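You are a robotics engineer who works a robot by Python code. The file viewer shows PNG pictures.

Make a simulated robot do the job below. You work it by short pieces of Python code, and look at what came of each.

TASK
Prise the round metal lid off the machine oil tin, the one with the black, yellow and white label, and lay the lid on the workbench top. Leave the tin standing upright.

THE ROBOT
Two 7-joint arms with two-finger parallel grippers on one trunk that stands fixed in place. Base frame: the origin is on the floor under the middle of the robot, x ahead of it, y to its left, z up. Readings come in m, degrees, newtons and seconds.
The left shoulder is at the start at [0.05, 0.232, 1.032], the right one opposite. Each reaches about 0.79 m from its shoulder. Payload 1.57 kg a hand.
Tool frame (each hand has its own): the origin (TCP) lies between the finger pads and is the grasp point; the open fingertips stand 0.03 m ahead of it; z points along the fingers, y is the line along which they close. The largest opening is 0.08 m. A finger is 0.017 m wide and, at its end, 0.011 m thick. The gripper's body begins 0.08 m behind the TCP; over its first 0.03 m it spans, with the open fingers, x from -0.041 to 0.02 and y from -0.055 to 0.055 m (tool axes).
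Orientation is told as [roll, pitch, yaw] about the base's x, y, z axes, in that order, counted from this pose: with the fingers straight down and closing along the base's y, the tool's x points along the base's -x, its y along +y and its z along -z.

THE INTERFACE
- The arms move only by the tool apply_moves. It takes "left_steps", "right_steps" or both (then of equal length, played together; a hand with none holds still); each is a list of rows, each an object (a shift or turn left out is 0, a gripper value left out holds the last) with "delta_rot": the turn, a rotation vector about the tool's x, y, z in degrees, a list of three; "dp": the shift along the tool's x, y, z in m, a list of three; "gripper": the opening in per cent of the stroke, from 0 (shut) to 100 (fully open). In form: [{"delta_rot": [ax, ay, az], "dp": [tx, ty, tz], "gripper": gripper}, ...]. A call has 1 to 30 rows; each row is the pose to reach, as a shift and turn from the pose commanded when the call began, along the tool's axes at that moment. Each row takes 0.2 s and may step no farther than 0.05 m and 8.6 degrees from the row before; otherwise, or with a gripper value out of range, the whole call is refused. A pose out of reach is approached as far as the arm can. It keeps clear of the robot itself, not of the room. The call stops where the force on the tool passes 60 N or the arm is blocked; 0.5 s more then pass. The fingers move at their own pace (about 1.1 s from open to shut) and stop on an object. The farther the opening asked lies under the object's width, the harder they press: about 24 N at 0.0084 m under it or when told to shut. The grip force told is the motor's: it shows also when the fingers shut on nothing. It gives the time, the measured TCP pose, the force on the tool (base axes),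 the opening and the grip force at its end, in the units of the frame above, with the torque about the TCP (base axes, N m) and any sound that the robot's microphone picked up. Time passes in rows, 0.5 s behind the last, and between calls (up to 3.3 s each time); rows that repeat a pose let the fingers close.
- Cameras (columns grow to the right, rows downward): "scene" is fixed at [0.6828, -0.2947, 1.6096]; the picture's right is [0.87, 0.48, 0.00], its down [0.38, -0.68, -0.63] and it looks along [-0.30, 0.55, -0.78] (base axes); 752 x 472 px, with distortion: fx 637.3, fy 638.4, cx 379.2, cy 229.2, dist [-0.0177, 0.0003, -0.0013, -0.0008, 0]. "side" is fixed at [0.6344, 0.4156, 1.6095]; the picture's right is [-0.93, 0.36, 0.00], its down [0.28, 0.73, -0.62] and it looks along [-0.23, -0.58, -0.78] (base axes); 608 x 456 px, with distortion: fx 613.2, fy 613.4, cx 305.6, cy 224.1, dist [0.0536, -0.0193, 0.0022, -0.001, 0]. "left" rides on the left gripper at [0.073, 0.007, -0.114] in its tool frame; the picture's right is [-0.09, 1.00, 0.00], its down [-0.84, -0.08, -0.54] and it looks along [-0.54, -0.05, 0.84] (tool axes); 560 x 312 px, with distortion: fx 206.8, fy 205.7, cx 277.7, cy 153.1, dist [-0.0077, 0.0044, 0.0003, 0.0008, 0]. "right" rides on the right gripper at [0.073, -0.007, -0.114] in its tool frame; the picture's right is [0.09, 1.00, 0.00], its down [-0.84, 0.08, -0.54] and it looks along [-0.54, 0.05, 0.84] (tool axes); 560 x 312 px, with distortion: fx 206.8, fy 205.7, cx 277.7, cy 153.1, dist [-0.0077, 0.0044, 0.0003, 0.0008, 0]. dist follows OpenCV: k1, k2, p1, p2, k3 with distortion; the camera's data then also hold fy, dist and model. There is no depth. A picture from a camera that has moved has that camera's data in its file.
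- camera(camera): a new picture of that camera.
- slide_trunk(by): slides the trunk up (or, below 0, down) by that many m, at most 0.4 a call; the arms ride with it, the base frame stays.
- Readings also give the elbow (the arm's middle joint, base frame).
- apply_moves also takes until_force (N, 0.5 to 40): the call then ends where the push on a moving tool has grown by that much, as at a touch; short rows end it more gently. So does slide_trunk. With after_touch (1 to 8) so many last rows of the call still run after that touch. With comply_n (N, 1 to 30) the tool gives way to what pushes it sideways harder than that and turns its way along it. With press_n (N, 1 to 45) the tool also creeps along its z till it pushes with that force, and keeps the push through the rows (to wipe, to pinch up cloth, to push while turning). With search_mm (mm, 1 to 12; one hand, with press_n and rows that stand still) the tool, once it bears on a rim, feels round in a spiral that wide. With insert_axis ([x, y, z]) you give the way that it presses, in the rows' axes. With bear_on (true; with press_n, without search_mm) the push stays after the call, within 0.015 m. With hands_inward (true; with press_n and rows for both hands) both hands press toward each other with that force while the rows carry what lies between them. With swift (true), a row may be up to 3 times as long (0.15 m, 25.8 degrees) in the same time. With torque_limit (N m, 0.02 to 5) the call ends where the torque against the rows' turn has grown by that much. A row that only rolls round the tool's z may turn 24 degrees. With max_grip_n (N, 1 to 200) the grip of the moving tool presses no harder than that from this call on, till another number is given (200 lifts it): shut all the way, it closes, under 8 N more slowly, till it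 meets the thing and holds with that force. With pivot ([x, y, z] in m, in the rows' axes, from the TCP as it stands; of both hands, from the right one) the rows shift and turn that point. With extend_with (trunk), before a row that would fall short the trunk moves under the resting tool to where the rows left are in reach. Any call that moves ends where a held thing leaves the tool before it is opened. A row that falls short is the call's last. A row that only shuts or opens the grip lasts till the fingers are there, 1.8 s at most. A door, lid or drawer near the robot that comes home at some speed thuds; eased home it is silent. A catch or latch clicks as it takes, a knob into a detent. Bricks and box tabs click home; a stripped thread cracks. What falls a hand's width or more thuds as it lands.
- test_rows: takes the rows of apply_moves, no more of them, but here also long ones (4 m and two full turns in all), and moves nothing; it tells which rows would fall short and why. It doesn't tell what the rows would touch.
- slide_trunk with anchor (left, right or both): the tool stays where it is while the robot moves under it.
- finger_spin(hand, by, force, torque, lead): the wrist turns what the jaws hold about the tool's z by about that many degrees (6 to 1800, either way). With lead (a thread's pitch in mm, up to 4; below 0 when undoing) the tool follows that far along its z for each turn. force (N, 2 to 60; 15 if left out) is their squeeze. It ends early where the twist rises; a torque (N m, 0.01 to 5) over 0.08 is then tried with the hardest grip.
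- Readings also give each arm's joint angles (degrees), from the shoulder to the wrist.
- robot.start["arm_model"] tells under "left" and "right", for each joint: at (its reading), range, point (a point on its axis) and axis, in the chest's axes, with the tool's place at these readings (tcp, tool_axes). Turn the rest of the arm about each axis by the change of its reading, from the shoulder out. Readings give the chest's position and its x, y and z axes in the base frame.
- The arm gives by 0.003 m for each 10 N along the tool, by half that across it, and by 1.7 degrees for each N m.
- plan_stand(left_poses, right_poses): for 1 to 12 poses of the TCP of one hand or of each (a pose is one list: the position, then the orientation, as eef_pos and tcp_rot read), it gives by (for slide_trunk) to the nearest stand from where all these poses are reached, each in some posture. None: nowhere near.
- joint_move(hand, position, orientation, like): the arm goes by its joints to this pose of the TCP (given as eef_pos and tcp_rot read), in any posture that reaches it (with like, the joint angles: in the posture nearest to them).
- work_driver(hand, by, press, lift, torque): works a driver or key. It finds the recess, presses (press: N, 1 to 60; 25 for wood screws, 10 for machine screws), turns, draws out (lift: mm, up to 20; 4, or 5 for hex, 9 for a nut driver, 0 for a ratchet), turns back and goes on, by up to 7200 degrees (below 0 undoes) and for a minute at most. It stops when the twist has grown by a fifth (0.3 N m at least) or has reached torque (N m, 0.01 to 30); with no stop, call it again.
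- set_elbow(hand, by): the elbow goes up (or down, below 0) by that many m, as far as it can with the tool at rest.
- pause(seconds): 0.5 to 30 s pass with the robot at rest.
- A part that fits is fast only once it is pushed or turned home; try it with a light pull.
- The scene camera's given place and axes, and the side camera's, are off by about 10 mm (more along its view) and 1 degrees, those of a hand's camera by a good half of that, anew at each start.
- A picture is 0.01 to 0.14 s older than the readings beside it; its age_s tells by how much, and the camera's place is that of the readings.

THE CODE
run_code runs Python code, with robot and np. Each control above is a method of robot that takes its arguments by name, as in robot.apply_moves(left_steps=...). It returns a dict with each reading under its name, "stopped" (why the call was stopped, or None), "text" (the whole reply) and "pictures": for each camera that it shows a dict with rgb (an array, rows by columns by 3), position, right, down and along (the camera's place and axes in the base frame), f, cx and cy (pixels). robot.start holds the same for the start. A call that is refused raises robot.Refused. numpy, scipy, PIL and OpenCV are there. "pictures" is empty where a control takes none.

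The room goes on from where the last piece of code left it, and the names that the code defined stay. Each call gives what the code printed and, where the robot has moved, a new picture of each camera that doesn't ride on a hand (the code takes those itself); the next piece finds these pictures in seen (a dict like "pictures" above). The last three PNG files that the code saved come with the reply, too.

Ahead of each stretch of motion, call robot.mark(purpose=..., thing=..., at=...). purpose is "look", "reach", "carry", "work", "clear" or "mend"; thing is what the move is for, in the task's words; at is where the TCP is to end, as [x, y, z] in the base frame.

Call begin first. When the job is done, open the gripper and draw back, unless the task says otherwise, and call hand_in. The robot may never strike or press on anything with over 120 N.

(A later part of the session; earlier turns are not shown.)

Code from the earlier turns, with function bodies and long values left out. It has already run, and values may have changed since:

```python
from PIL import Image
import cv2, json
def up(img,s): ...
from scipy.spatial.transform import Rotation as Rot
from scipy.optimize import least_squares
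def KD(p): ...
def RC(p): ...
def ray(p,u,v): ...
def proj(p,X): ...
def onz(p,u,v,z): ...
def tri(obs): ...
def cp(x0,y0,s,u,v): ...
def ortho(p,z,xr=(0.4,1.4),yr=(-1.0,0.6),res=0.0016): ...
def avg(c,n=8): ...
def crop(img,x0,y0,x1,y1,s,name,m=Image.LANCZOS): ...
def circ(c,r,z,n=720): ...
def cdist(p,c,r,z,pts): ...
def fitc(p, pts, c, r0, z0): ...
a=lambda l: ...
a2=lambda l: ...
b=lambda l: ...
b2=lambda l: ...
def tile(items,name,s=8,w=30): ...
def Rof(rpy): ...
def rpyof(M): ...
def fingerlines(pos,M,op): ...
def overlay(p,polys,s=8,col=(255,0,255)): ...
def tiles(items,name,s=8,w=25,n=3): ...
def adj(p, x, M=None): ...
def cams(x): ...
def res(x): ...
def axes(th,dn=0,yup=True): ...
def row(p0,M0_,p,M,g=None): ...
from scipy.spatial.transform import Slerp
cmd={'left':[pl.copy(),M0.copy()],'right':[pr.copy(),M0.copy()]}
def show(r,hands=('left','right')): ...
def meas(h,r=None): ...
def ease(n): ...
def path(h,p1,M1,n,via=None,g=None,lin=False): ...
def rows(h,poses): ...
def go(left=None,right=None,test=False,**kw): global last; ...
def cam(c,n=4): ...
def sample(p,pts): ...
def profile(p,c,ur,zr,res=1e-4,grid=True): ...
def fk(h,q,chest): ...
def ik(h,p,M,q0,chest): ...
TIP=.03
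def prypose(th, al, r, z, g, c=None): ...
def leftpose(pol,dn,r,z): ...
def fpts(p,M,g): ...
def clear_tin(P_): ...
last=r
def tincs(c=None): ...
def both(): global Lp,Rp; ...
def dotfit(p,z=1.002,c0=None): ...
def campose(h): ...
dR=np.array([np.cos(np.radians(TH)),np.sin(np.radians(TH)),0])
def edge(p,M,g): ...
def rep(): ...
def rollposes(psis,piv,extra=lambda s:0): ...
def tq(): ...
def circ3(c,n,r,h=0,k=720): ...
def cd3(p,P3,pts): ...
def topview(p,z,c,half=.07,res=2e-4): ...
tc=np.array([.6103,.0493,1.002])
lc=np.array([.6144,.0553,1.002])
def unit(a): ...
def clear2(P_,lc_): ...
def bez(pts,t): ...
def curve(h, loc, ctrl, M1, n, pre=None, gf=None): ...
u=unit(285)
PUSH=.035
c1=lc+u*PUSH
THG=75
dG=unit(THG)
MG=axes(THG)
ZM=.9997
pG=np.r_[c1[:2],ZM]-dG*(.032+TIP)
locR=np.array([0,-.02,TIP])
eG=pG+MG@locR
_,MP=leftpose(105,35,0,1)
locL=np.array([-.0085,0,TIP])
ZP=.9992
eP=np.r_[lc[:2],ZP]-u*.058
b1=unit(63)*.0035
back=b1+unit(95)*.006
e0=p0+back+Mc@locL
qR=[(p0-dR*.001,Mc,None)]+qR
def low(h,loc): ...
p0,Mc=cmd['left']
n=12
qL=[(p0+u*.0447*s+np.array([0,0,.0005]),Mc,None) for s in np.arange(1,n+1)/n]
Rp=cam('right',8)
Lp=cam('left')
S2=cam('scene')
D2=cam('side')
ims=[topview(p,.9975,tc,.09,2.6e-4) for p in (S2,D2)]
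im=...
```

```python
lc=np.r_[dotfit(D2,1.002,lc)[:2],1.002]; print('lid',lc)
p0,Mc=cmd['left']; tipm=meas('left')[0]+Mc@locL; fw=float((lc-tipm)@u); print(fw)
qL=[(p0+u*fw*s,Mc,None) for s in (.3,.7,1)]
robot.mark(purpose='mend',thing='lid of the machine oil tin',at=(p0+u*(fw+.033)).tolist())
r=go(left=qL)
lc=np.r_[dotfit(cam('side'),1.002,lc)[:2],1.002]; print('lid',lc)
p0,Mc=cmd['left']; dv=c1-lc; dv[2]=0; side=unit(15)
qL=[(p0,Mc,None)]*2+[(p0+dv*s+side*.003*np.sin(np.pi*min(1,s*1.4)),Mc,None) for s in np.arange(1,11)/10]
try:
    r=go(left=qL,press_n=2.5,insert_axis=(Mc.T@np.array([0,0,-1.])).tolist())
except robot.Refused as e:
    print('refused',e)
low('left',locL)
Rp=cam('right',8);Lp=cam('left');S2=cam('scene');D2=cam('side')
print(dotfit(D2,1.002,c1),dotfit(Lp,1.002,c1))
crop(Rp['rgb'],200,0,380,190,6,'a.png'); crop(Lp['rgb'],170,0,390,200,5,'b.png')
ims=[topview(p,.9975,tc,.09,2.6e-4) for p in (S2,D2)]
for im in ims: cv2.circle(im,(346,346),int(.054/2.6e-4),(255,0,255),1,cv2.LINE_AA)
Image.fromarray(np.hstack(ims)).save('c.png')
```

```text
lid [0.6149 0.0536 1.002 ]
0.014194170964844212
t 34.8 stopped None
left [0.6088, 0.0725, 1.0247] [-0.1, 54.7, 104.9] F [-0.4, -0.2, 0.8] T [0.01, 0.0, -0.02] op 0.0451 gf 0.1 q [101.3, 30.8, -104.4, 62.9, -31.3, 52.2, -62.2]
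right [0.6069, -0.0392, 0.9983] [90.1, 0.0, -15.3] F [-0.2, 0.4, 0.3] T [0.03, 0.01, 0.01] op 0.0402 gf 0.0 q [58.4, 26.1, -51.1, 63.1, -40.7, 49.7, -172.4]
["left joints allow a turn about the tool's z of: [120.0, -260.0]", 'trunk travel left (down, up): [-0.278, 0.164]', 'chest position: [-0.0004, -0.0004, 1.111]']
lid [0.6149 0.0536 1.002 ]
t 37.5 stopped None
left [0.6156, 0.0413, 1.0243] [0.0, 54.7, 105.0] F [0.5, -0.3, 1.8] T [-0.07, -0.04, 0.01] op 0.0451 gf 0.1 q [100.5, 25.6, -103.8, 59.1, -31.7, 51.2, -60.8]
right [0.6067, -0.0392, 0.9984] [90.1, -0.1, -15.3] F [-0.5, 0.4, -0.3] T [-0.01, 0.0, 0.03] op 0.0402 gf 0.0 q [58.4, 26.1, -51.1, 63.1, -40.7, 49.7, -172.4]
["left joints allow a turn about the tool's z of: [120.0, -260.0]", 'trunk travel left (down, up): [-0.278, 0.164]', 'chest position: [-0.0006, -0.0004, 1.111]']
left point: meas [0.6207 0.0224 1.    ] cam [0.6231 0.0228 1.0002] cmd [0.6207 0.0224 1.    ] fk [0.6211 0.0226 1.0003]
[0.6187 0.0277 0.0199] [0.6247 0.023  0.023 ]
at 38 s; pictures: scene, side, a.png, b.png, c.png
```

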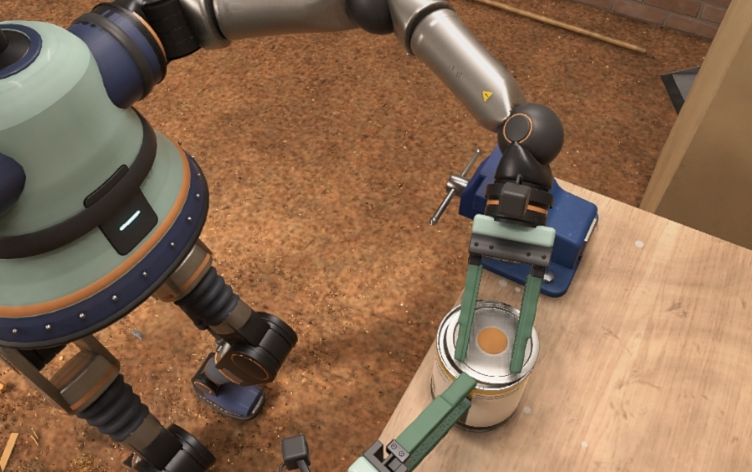

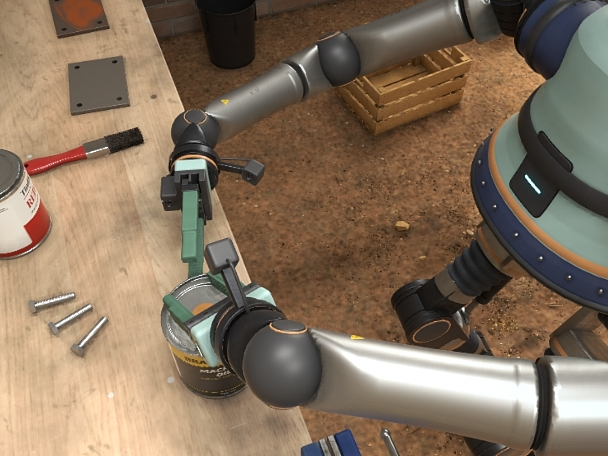

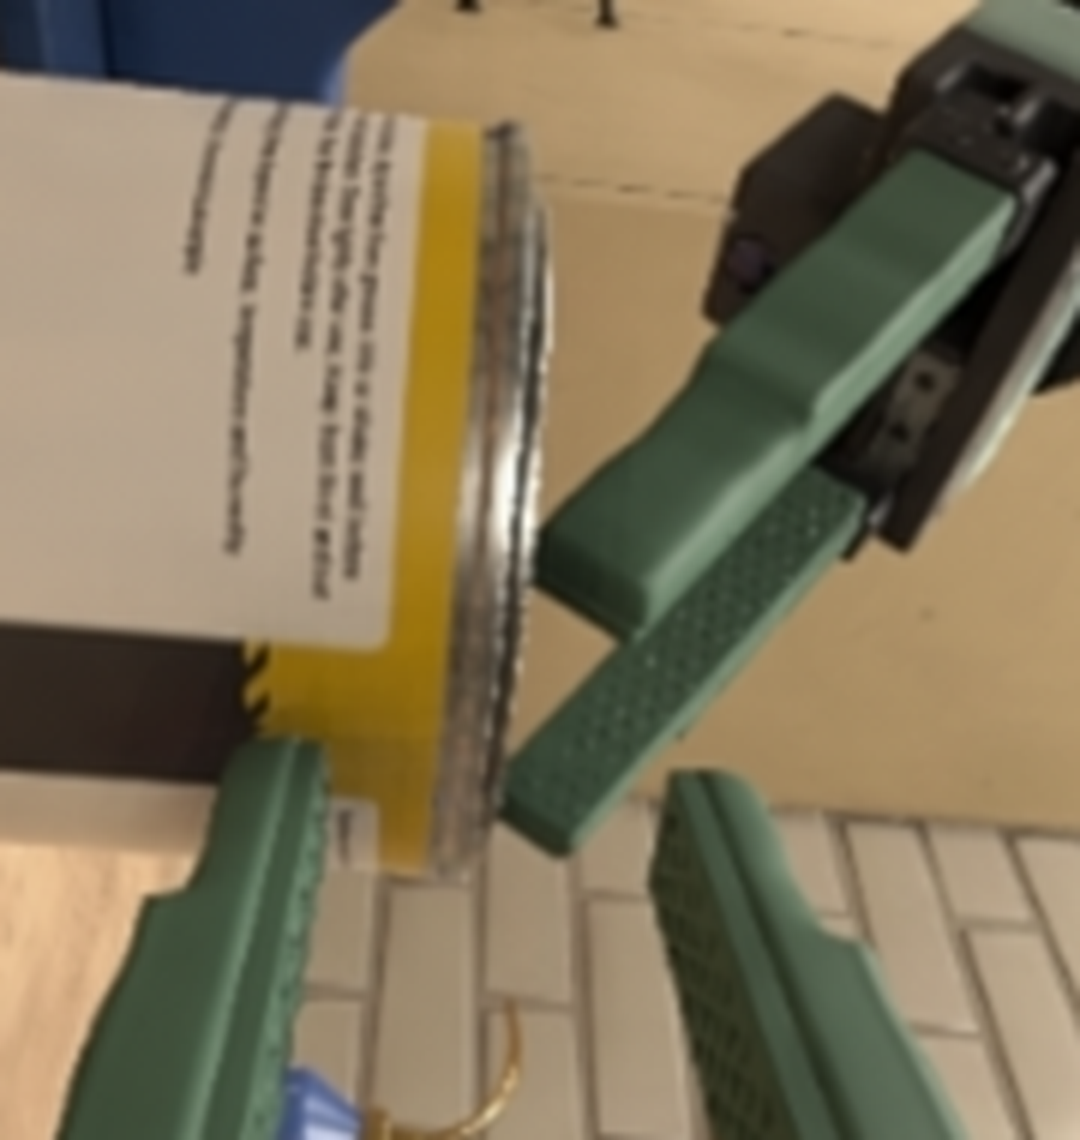

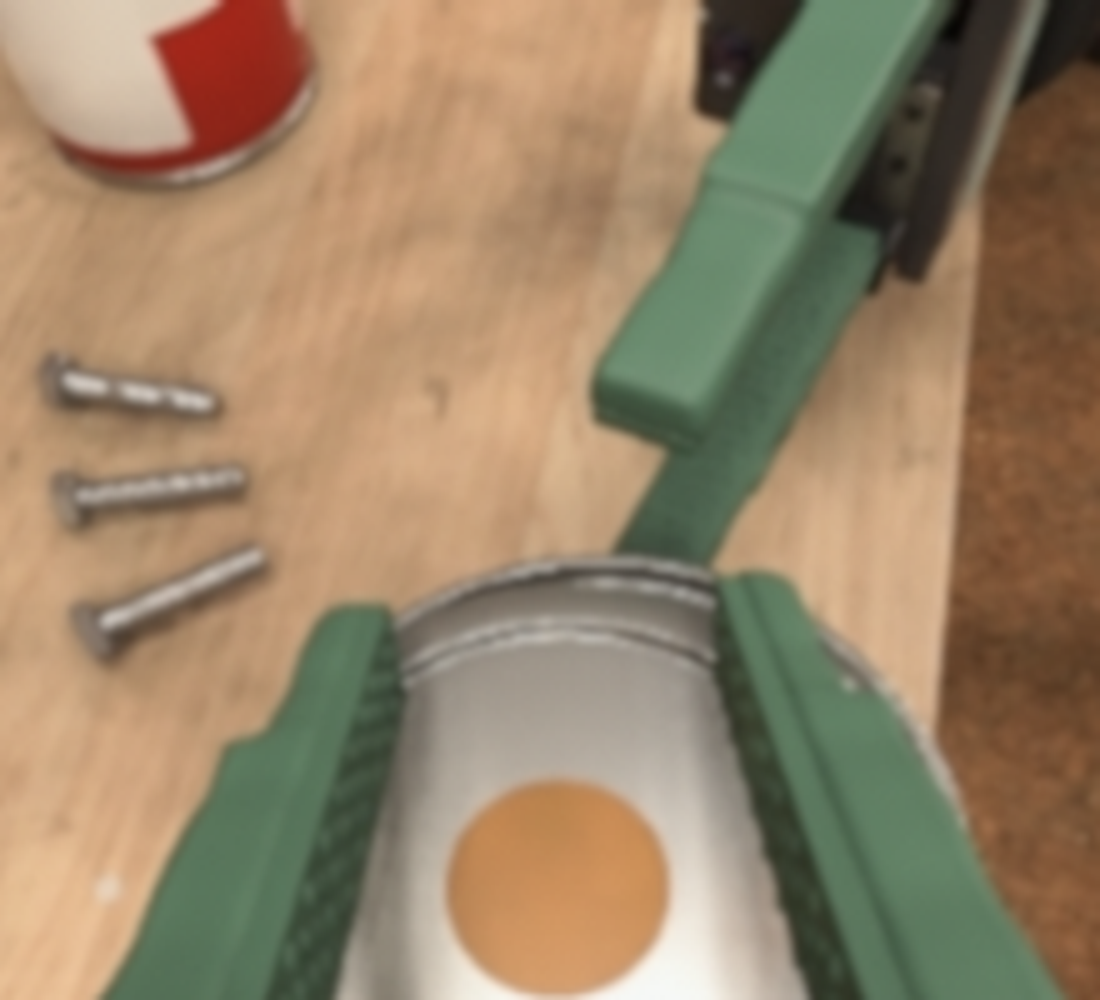

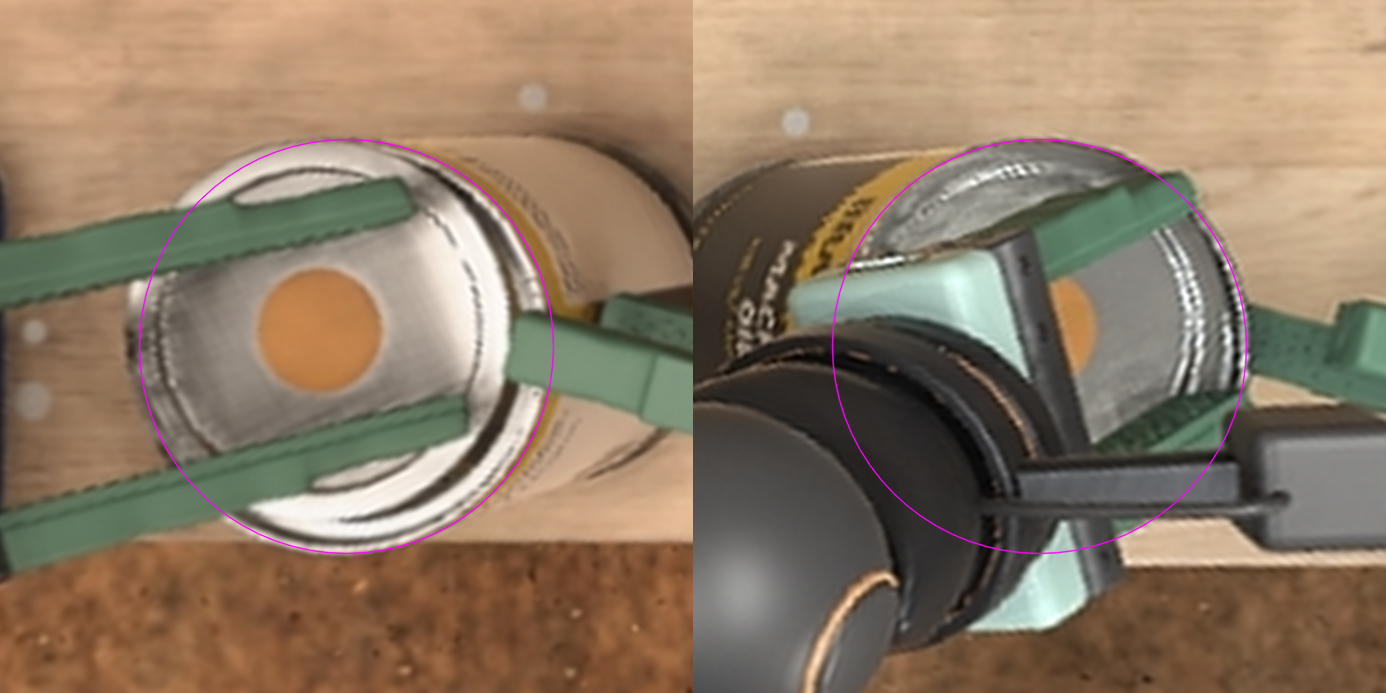

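```python
lc=np.array([.6149,.0536,1.002]); print(dotfit(Lp,1.002,lc))
cmd['left']=[np.array([.6162,.0415,1.0241]),MP]
e0=cmd['left'][0]+MP@locL; eP=np.r_[lc[:2],.9974]-u*.057
es=[e0+[0,0,.004]-u*.002]+[bez([e0+[0,0,.006]-u*.004,(e0+eP)/2+[0,0,.010],eP-u*.010+[0,0,.016],eP],t) for t in ease(9)]
qL=[(e-MP@locL,MP,None) for e in es]
print([clear2(fpts(p,M,.045),lc) for p,M,g in qL])
robot.mark(purpose='mend',thing='lid of the machine oil tin',at=qL[-1][0].tolist())
r=go(left=qL); low('left',locL)
Rp=cam('right',8); im,D=profile(Rp,tc,(-.075,-.005),(.985,1.02),7e-5); Image.fromarray(im).save('c.png')
print(dotfit(cam('side'),1.002,lc))
```

```text
[0.6172 0.0553 0.0158]
[(6.4, 1.9), (8.7, 4.2), (9.5, 5.0), (10.6, 6.1), (11.2, 6.7), (10.7, 6.2), (9.8, 7.4), (10.4, 9.2), (8.4, 7.2), (6.9, 5.8)]
t 39.8 stopped None
left [0.5955, 0.1283, 1.0203] [0.0, 54.6, 104.8] F [-0.7, 0.0, -0.3] T [0.01, 0.03, 0.02] op 0.0451 gf 0.1 q [100.3, 39.1, -102.3, 66.6, -32.9, 55.8, -64.7]
right [0.6069, -0.0391, 0.9983] [90.1, 0.0, -15.3] F [-0.9, -0.2, -0.7] T [0.02, 0.01, -0.01] op 0.0402 gf 0.1 q [58.4, 26.1, -51.1, 63.1, -40.7, 49.7, -172.4]
["left joints allow a turn about the tool's z of: [120.0, -260.0]", 'trunk travel left (down, up): [-0.278, 0.164]', 'chest position: [-0.0004, -0.0003, 1.1109]']
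left point: meas [0.6005 0.1094 0.996 ] cam [0.6012 0.1093 0.9976] cmd [0.6001 0.1087 0.9974] fk [0.6009 0.1089 0.9969]
[0.6149 0.0537 0.0161]
at 40 s; pictures: scene, side, c.png
```

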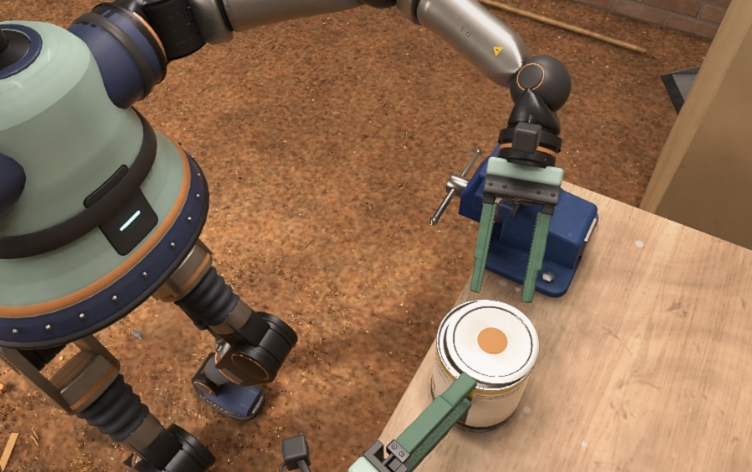

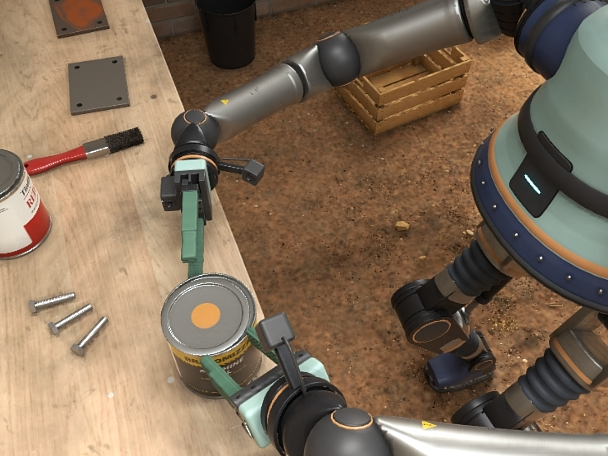

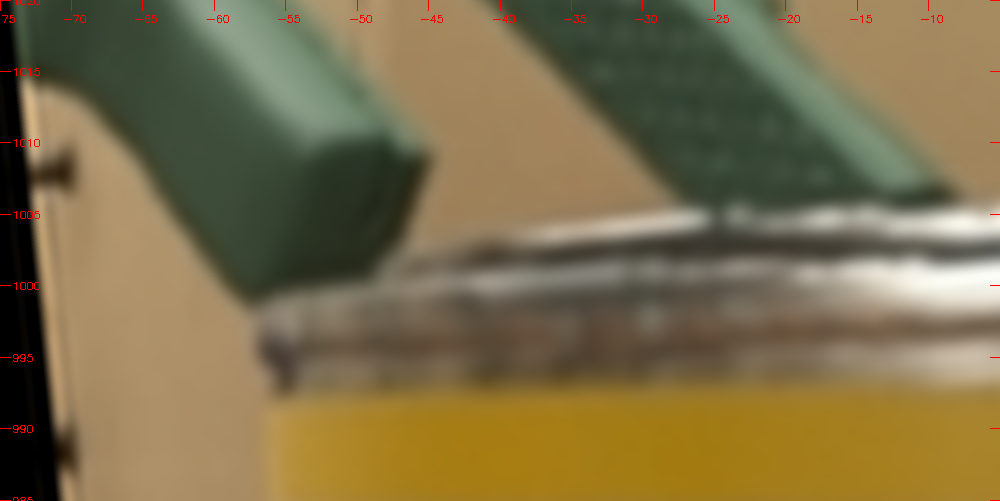

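```python
p0,Mc=cmd['left']; n=12
qL=[(p0+u*.043*s+np.array([0,0,.0003]),Mc,None) for s in np.arange(1,n+1)/n]
robot.mark(purpose='work',thing='lid of the machine oil tin',at=qL[-1][0].tolist())
r=go(left=qL,until_force=4)
low('left',locL)
Rp=cam('right',8);Lp=cam('left');S2=cam('scene');D2=cam('side')
print(dotfit(D2,1.002,c1),dotfit(Lp,1.002,c1))
crop(Rp['rgb'],200,0,380,190,6,'a.png'); crop(Lp['rgb'],170,0,390,200,5,'b.png')
ims=[topview(p,.9975,tc,.09,2.6e-4) for p in (S2,D2)]
for im in ims: cv2.circle(im,(346,346),int(.054/2.6e-4),(255,0,255),1,cv2.LINE_AA)
Image.fromarray(np.hstack(ims)).save('c.png')
```

```text
t 42.6 stopped None
left [0.6075, 0.0864, 1.0219] [-0.1, 54.6, 104.8] F [0.0, 0.4, 0.3] T [0.03, 0.02, 0.06] op 0.0451 gf 0.1 q [99.8, 32.8, -101.9, 63.4, -33.7, 53.5, -62.1]
right [0.6069, -0.0392, 0.9983] [90.1, 0.0, -15.3] F [0.0, 0.5, 0.3] T [-0.04, 0.0, 0.0] op 0.0402 gf 0.1 q [58.4, 26.1, -51.1, 63.1, -40.7, 49.7, -172.4]
["left joints allow a turn about the tool's z of: [120.0, -260.0]", 'trunk travel left (down, up): [-0.278, 0.164]', 'chest position: [-0.0004, -0.0003, 1.111]']
left point: meas [0.6125 0.0675 0.9976] cam [0.6128 0.068  0.9992] cmd [0.6113 0.0671 0.9977] fk [0.6122 0.0676 0.9977]
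[0.6221 0.0301 0.016 ] [0.6248 0.0296 0.0168]
at 43 s; pictures: scene, side, a.png, b.png, c.png
```

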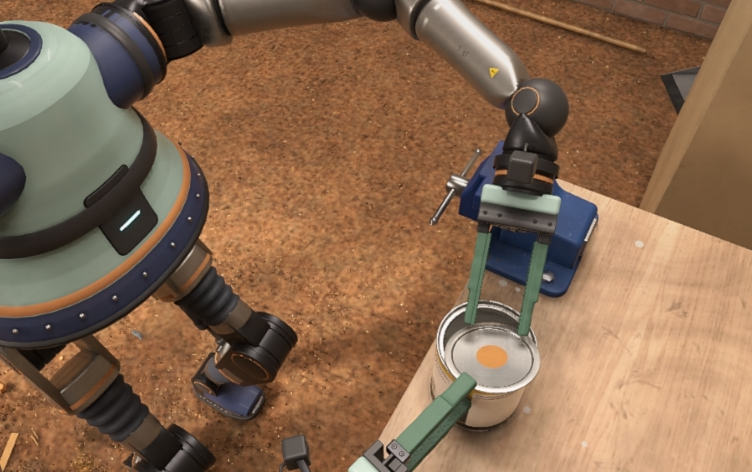

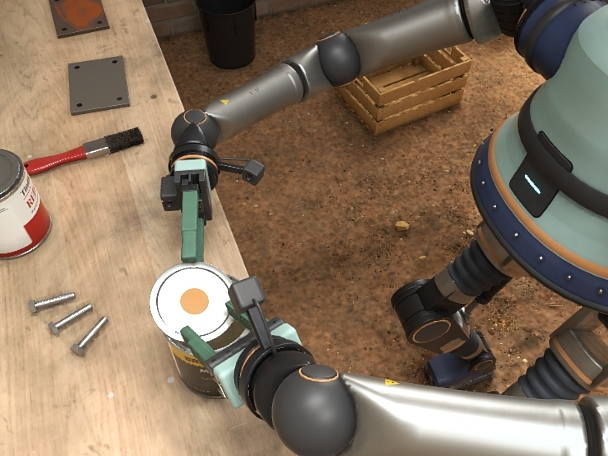

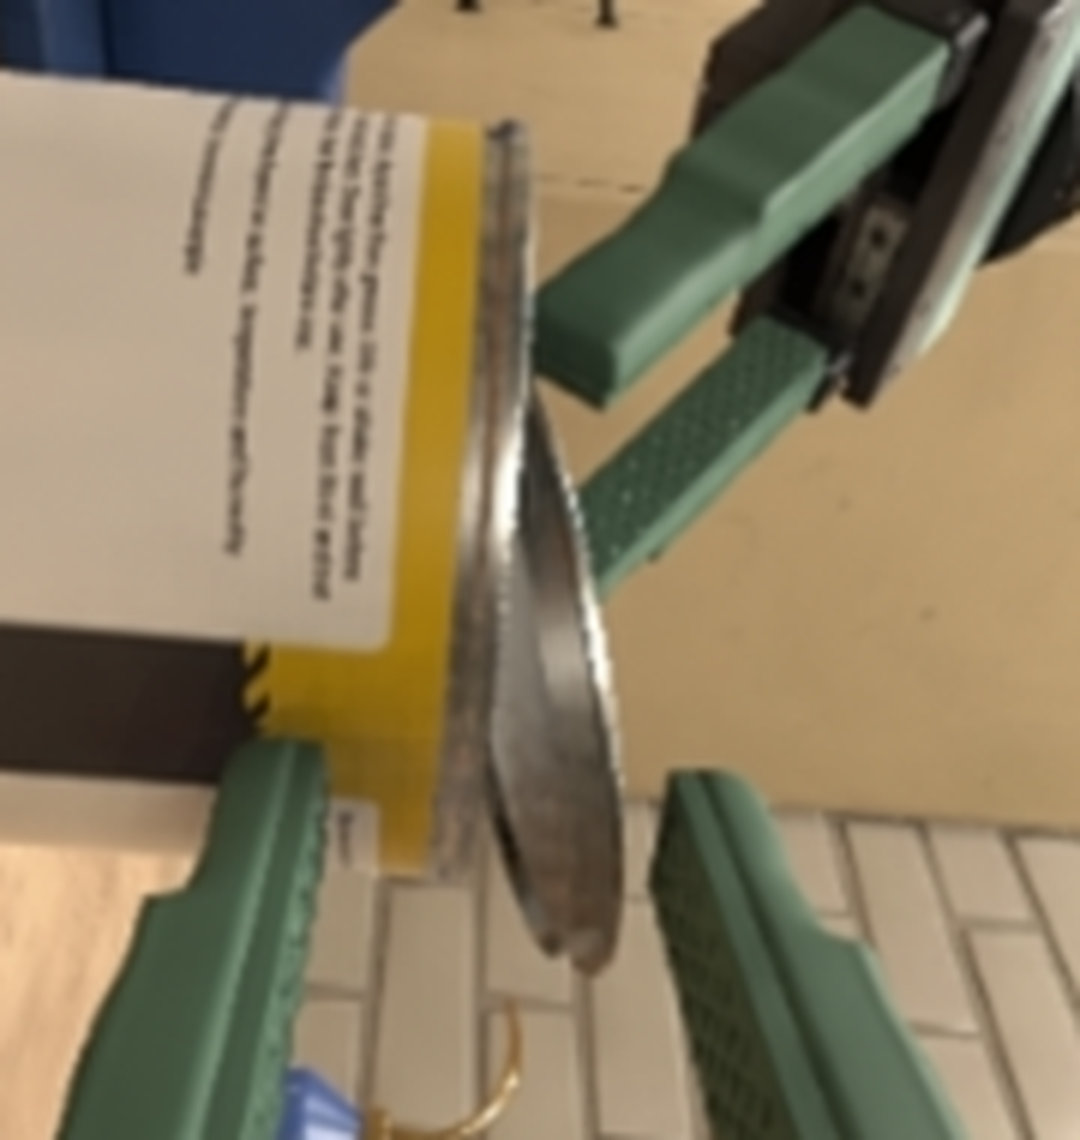

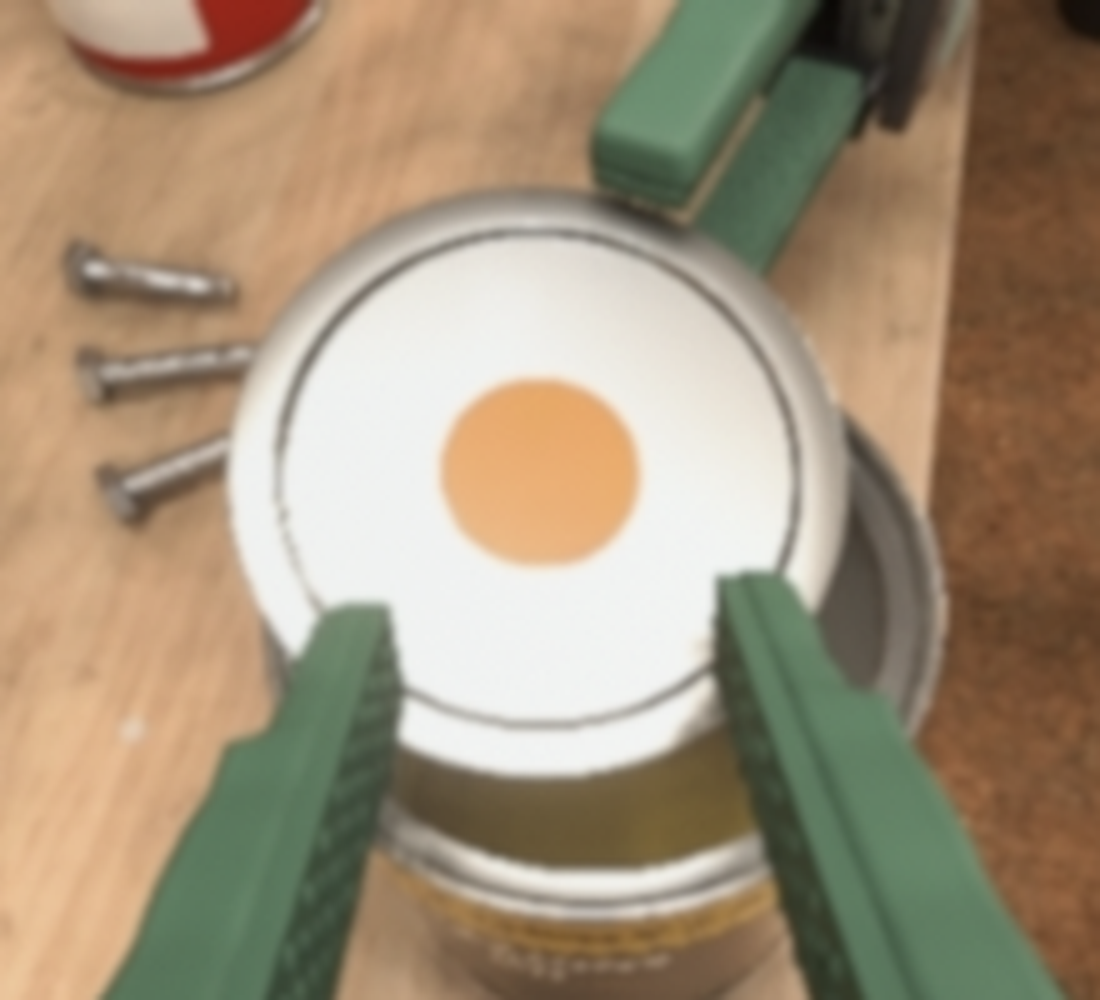

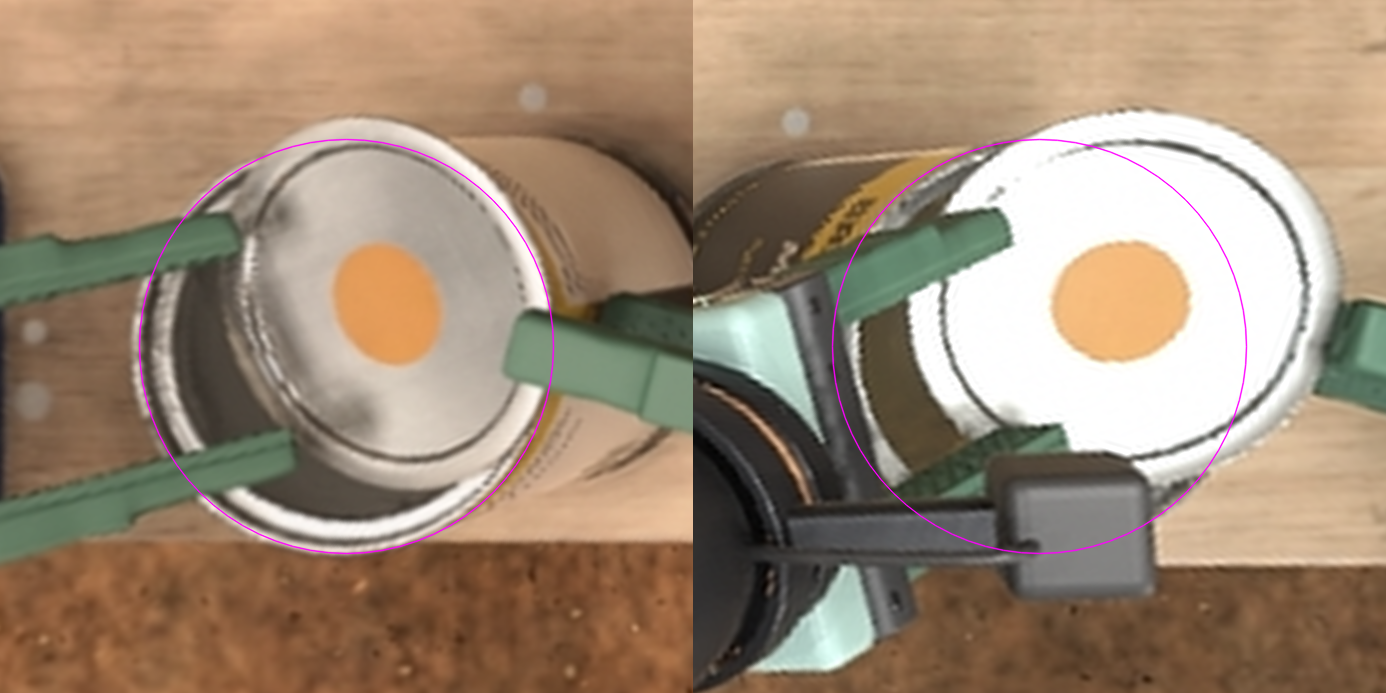

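```python
def dotpts(p,uv,w):
    s=6; x0,y0=int(uv[0])-w,int(uv[1])-w
    im=cv2.resize(p['rgb'][y0:y0+2*w,x0:x0+2*w],None,fx=s,fy=s,interpolation=cv2.INTER_CUBIC).astype(float)
    o=im[...,0]-im[...,2]; thr=(np.median(o[w*s-10:w*s+10,w*s-10:w*s+10])+np.percentile(o,20))/2
    n,lab=cv2.connectedComponents((o>thr).astype('u1')); m=(lab==lab[w*s,w*s]).astype('u1')
    c=max(cv2.findContours(m,cv2.RETR_EXTERNAL,cv2.CHAIN_APPROX_NONE)[0],key=len)[:,0]
    return [cp(x0,y0,s,*q) for q in c[::max(1,len(c)//24)]]
obs=[(S2,.0162,dotpts(S2,(491,356),20)),(D2,.0162,dotpts(D2,(194,301),20)),(Lp,.0162,dotpts(Lp,(278,94),26))]
l5=lambda l:[cp(170,0,5,*q) for q in l]
obs.append((Lp,.0417,l5([(540,231),(282,480),(797,480),(540,724),(350,305),(720,295),(420,698),(660,696)])))
r6=lambda l:[cp(200,0,6,*q) for q in l]
def f(v):
    n=[v[3],v[4],1]; return np.concatenate([cd3(p,circ3(v[:3],n,r_),pts)*(1 if p is not Lp else .4) for p,r_,pts in obs]+[cd3(Rp,circ3(v[:3],n,.0504,-.0005),r6([(545,410),(590,560),(620,750),(622,900),(595,975)]))*.7])
s=least_squares(f,[.622,.03,1.003,-.05,.2],x_scale=[.001]*3+[.02]*2,diff_step=1e-4); v=s.x; nL=np.array([v[3],v[4],1]);nL/=np.linalg.norm(nL); cL=v[:3]
print(v,np.sqrt(np.mean(s.fun**2)),'tilt',np.degrees(np.arccos(nL[2])),'low side at',np.degrees(np.arctan2(nL[1],nL[0])))
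pm,M=meas('right'); pm=(pm+campose('right'))/2
cs=[circ3(cL,nL,.0504,-.001,100),circ3(cL,nL,.047,-.0075,100),circ3(cL,nL,.0417,0,100),circ(tc,.054,.9962,100)]
Image.fromarray(overlay(Rp,cs,7)[7*40:7*175,7*230:7*340]).save('a.png')
Image.fromarray(overlay(D2,cs,9)[9*245:9*355,9*140:9*260]).save('b.png')
Image.fromarray(overlay(S2,cs,9)[9*295:9*410,9*430:9*550]).save('c.png')
E=(circ3(cL,nL,.0504,-.001)-pm)@M
for xx in(-.0085,0,.0085):
    k=np.argmin(np.abs(E[:,0]-xx)+(E[:,2]>.06)); print('lid edge in right tool frame',E[k])
print('lid centre in tool',(cL-pm)@M,'normal',nL@M)
```

```text
[ 0.6222  0.0341  1.0063 -0.1807  0.2375] 0.3852363883430497 tilt 16.61835738164555 low side at 127.269456887218
lid edge in right tool frame [-0.0085  0.0184  0.0269]
lid edge in right tool frame [-0.      0.0167  0.0251]
lid edge in right tool frame [0.0085 0.0147 0.0248]
lid centre in tool [0.0043 0.0077 0.0745] normal [0.2271 0.9579 0.1755]
at 43 s; pictures: a.png, b.png, c.png
```

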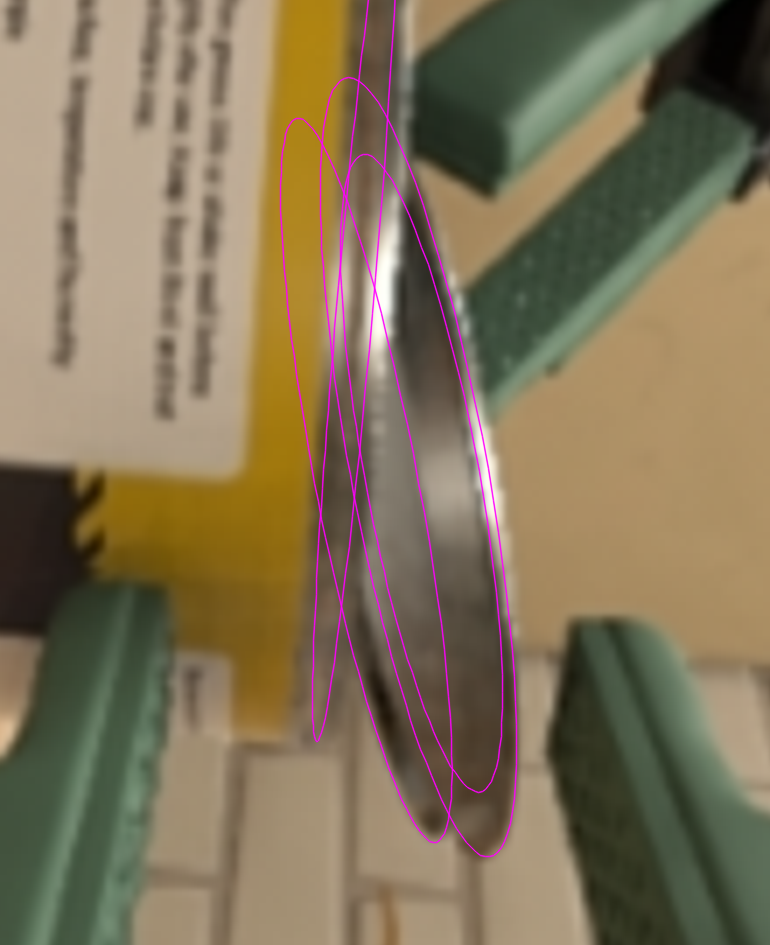

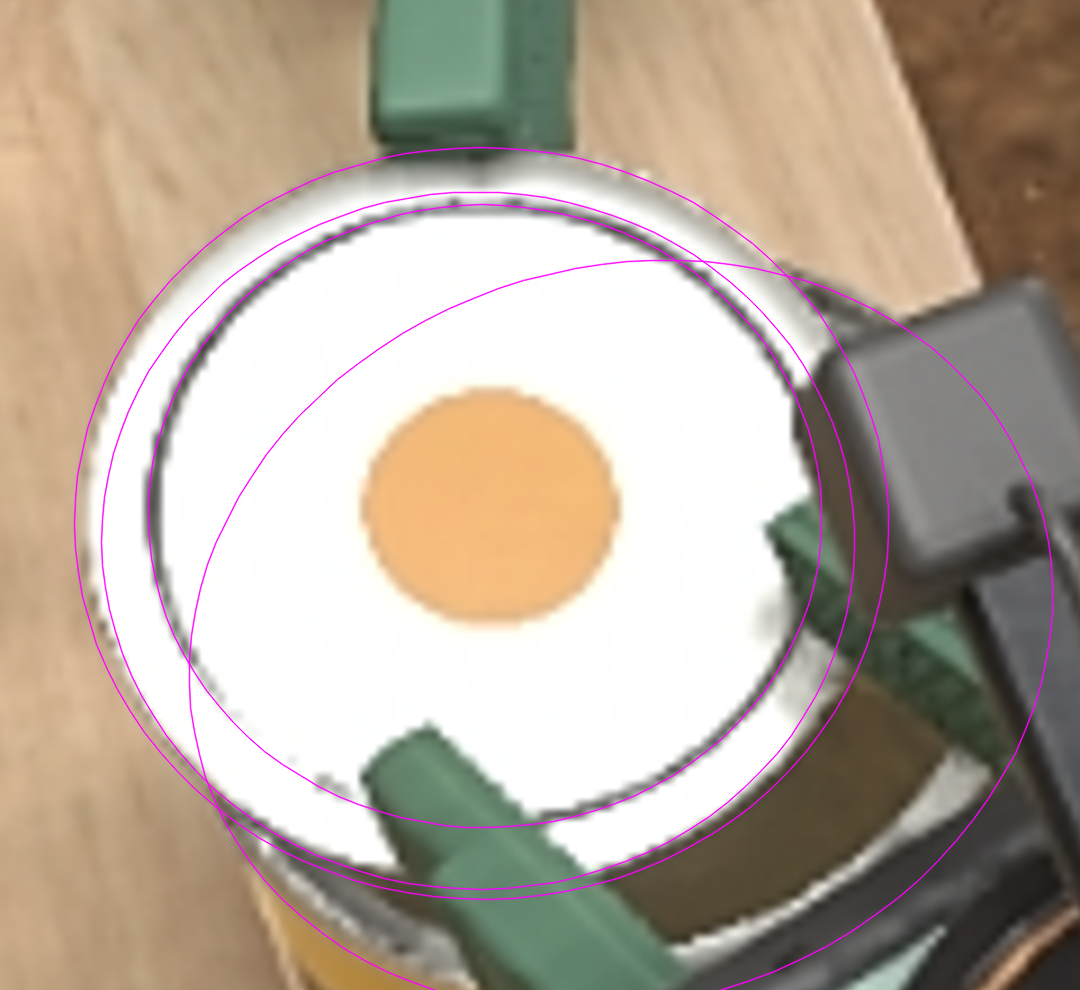

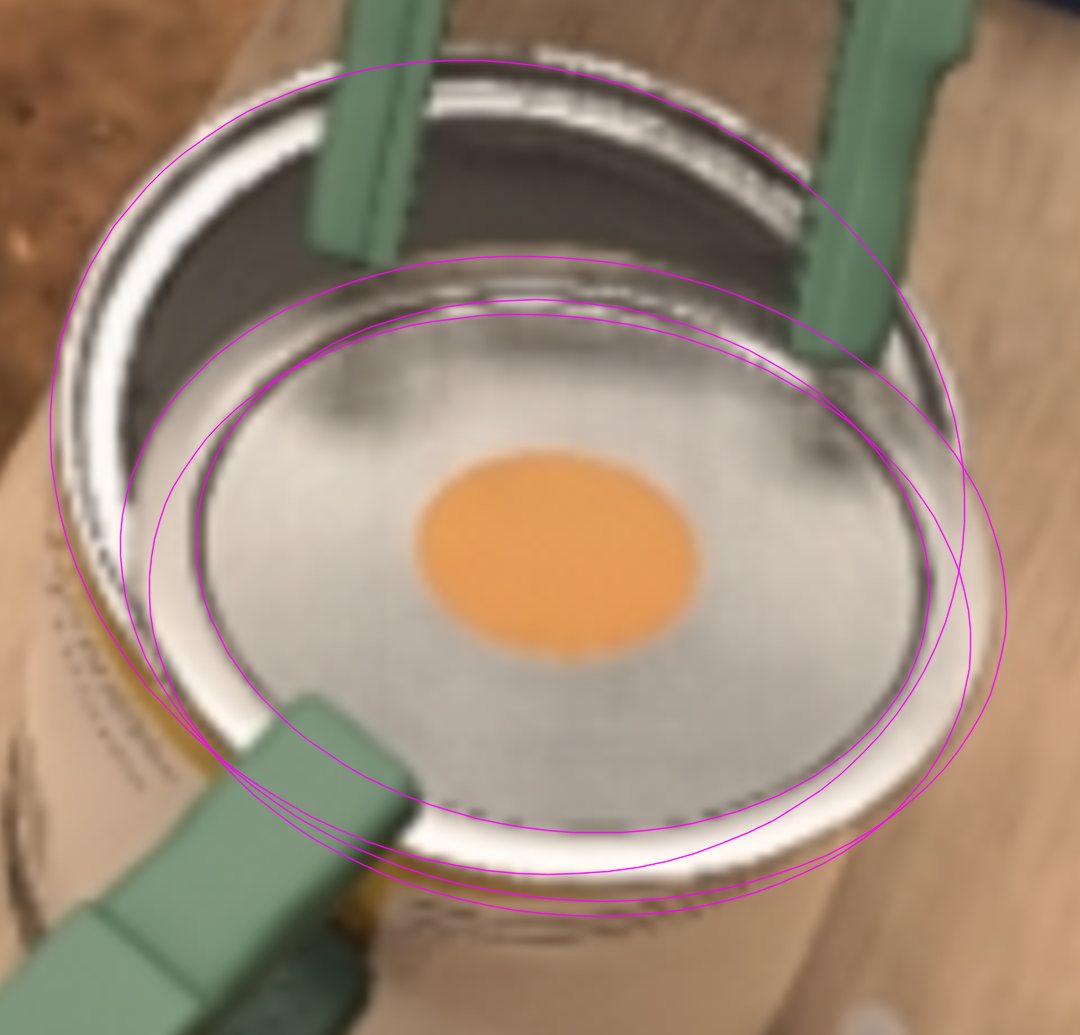

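```python
cmd['right']=[np.array([.6070,-.0390,.9984]),MG]
def grip(th,lat,s):
    d=unit(th); z=d-nL*(d@nL)*0; z=np.array([d[0],d[1],-(d[0]*nL[0]+d[1]*nL[1])/nL[2]]); z/=np.linalg.norm(z)
    M=np.stack([np.cross(nL,z),nL,z],1); return cL-nL*.0022-M[:,0]*lat-z*(s+TIP),M
for th in (75,85,95):
    for lat in (0,.006,.012,.018):
        out=[]
        for s_ in np.arange(.046,.024,-.001):
            p,M=grip(th,lat,s_)
            if clear2(fpts(p,M,.0045),lc)[0]<1.2: break
        s_+=.001; p,M=grip(th,lat,s_)
        ov=[round((np.sqrt(.0504**2-(lat+k)**2)-s_)*1000,1) for k in(-.0085,0,.0085)]
        q,e=ik('right',p,M,np.array(last['right_joint angles']),np.array(last['chest position']))
        print(th,lat,round(s_,3),ov,'open12 clr',clear2(fpts(p,M,.012),lc)[0],q.round(0),round(e,1))
for th in (80,90,100):
    p,M=grip(th,.01,.036); print(th,end=' '); go(right=[(p,M,None)],test=True)
```

```text
75 0 0.041 [np.float64(8.7), np.float64(9.4), np.float64(8.7)] open12 clr 2.0 [  66.   29.  -57.   67.  -50.   49. -170.] 0.0
75 0.006 0.039 [np.float64(11.3), np.float64(11.0), np.float64(9.3)] open12 clr 2.2 [  67.   28.  -57.   65.  -50.   50. -171.] 0.0
75 0.012 0.036 [np.float64(14.3), np.float64(13.0), np.float64(10.0)] open12 clr 1.3 [  68.   26.  -57.   62.  -50.   51. -172.] 0.0
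75 0.018 0.029 [np.float64(20.5), np.float64(18.1), np.float64(13.9)] open12 clr -2.0 [  68.   24.  -55.   59.  -52.   53. -172.] 0.0
85 0 0.038 [np.float64(11.7), np.float64(12.4), np.float64(11.7)] open12 clr 2.3 [  64.    7.  -17.   45.  -86.   82. -172.] 0.2
85 0.006 0.036 [np.float64(14.3), np.float64(14.0), np.float64(12.3)] open12 clr 1.3 [  65.    6.  -14.   43.  -90.   83. -172.] 2.9
85 0.012 0.031 [np.float64(19.3), np.float64(18.0), np.float64(15.0)] open12 clr -1.6 [  66.    5.  -15.   42.  -90.   82. -172.] 5.8
85 0.018 0.026 [np.float64(23.5), np.float64(21.1), np.float64(16.9)] open12 clr -2.2 [  67.    5.  -16.   40.  -90.   81. -172.] 8.8
95 0 0.035 [np.float64(14.7), np.float64(15.4), np.float64(14.7)] open12 clr 1.3 [  70.    5.  -16.   35.  -90.   88. -172.] 23.3
95 0.006 0.031 [np.float64(19.3), np.float64(19.0), np.float64(17.3)] open12 clr -1.9 [  71.    4.  -16.   34.  -90.   87. -172.] 26.2
95 0.012 0.028 [np.float64(22.3), np.float64(21.0), np.float64(18.0)] open12 clr -2.2 [  72.    4.  -17.   33.  -90.   86. -172.] 29.2
95 0.018 0.026 [np.float64(23.5), np.float64(21.1), np.float64(16.9)] open12 clr -1.8 [  72.    3.  -17.   32.  -90.   85. -172.] 32.3
80 every row is in reach
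90 right hand would fall short: row 1 (row 1: joint 7 at its end (1 is at the shoulder); short by 0.012 m and 8.0 degrees; no clear posture reaches the last pose from here; it does with the tool turned by [3.0, -3.0, -14.0] degrees about the base axes; with extend_with the robot looks for a place from which the rows are in reach)
100 right hand would fall short: row 1 (row 1: joint 7 at its end (1 is at the shoulder); short by 0.027 m and 18.0 degrees; no clear posture reaches the last pose from here; it does with the tool turned by [5.0, -7.0, -29.0] degrees about the base axes; with extend_with the robot looks for a place from which the rows are in reach)
at 43 s; pictures: scene, side
```

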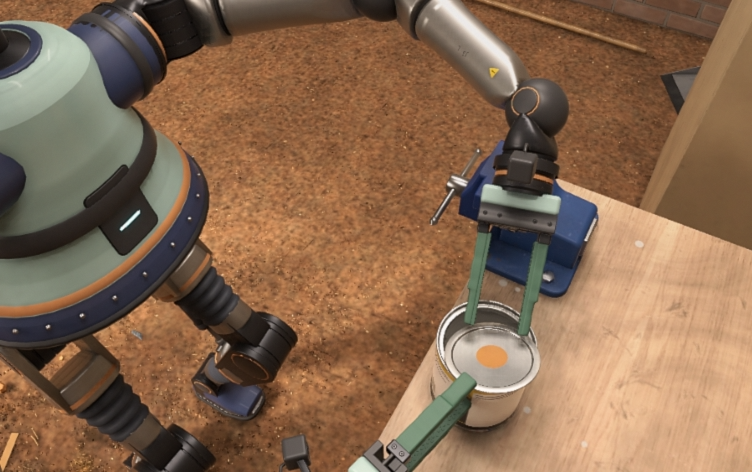

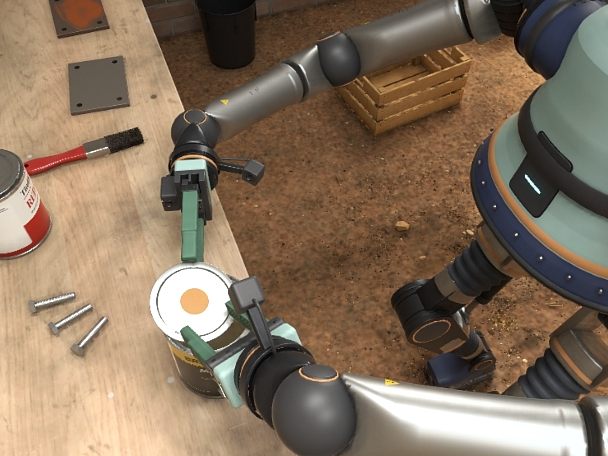

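```python
pG2,MG2=grip(78,.011,.0368)
def lidclr(P_):
    D=P_-cL; h=D@nL; r_=np.linalg.norm(D-np.outer(h,nL),axis=1)-.0504; z=np.maximum(h-0,-.0045-h)
    return round(float(np.min(np.where((r_>0)&(z>0),np.hypot(r_,z),np.maximum(r_,z))))*1000,1)
p0,Mc=cmd['right']
qR=curve('right',np.array([0,0,TIP]),[p0+Mc[:,2]*(TIP-.003)+[0,0,.012],pG2+MG2[:,2]*(TIP-.006),pG2+MG2[:,2]*TIP],MG2,9,gf=lambda s:50-22*np.clip((s-.4)/.5,0,1))
print([(clear2(fpts(p,M,g*.0008),lc)[0],lidclr(fpts(p,M,g*.0008))) for p,M,g in qR])
t=go(right=qR,test=True)
if 'every row' in t:
    robot.mark(purpose='reach',thing='lid of the machine oil tin',at=pG2.tolist())
    r=go(right=qR); low('right',np.array([0,0,TIP]))
    Rp=cam('right',8);Lp=cam('left');S2=cam('scene');D2=cam('side')
    Image.fromarray(overlay(Rp,cs[:1],7)[7*30:7*175,7*220:7*350]).save('a.png')
    Image.fromarray(overlay(Lp,cs[2:3],5)[0:5*200,5*170:5*390]).save('b.png')
    Image.fromarray(overlay(S2,cs[2:3],8)[8*295:8*430,8*420:8*550]).save('c.png')
```

```text
[(3.7, 2.1), (4.7, 5.1), (5.5, 8.8), (5.8, 11.5), (5.3, 11.9), (4.2, 11.6), (3.2, 10.6), (2.6, 9.0), (2.1, 8.9)]
every row is in reach
t 44.9 stopped None
left [0.6073, 0.0861, 1.0218] [-0.1, 54.6, 104.8] F [-0.8, 0.0, -0.1] T [-0.03, 0.01, 0.03] op 0.0451 gf 0.0 q [99.7, 32.8, -101.8, 63.4, -33.7, 53.5, -62.2]
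right [0.6202, -0.0316, 1.0206] [78.8, -12.3, -9.5] F [0.2, 0.7, -0.6] T [-0.02, -0.01, 0.02] op 0.0229 gf 0.0 q [68.2, 22.8, -52.9, 56.2, -52.7, 58.0, -172.8]
["right joints allow a turn about the tool's z of: [360.0, 0.0]", 'trunk travel left (down, up): [-0.278, 0.164]', 'chest position: [-0.0004, -0.0003, 1.1108]']
right point: meas [ 0.6263 -0.0028  1.0149] cam [ 0.624  -0.0028  1.0139] cmd [ 0.6257 -0.0035  1.0136] fk [ 0.6262 -0.0032  1.014 ]
at 45 s; pictures: scene, side, a.png, b.png, c.png
```

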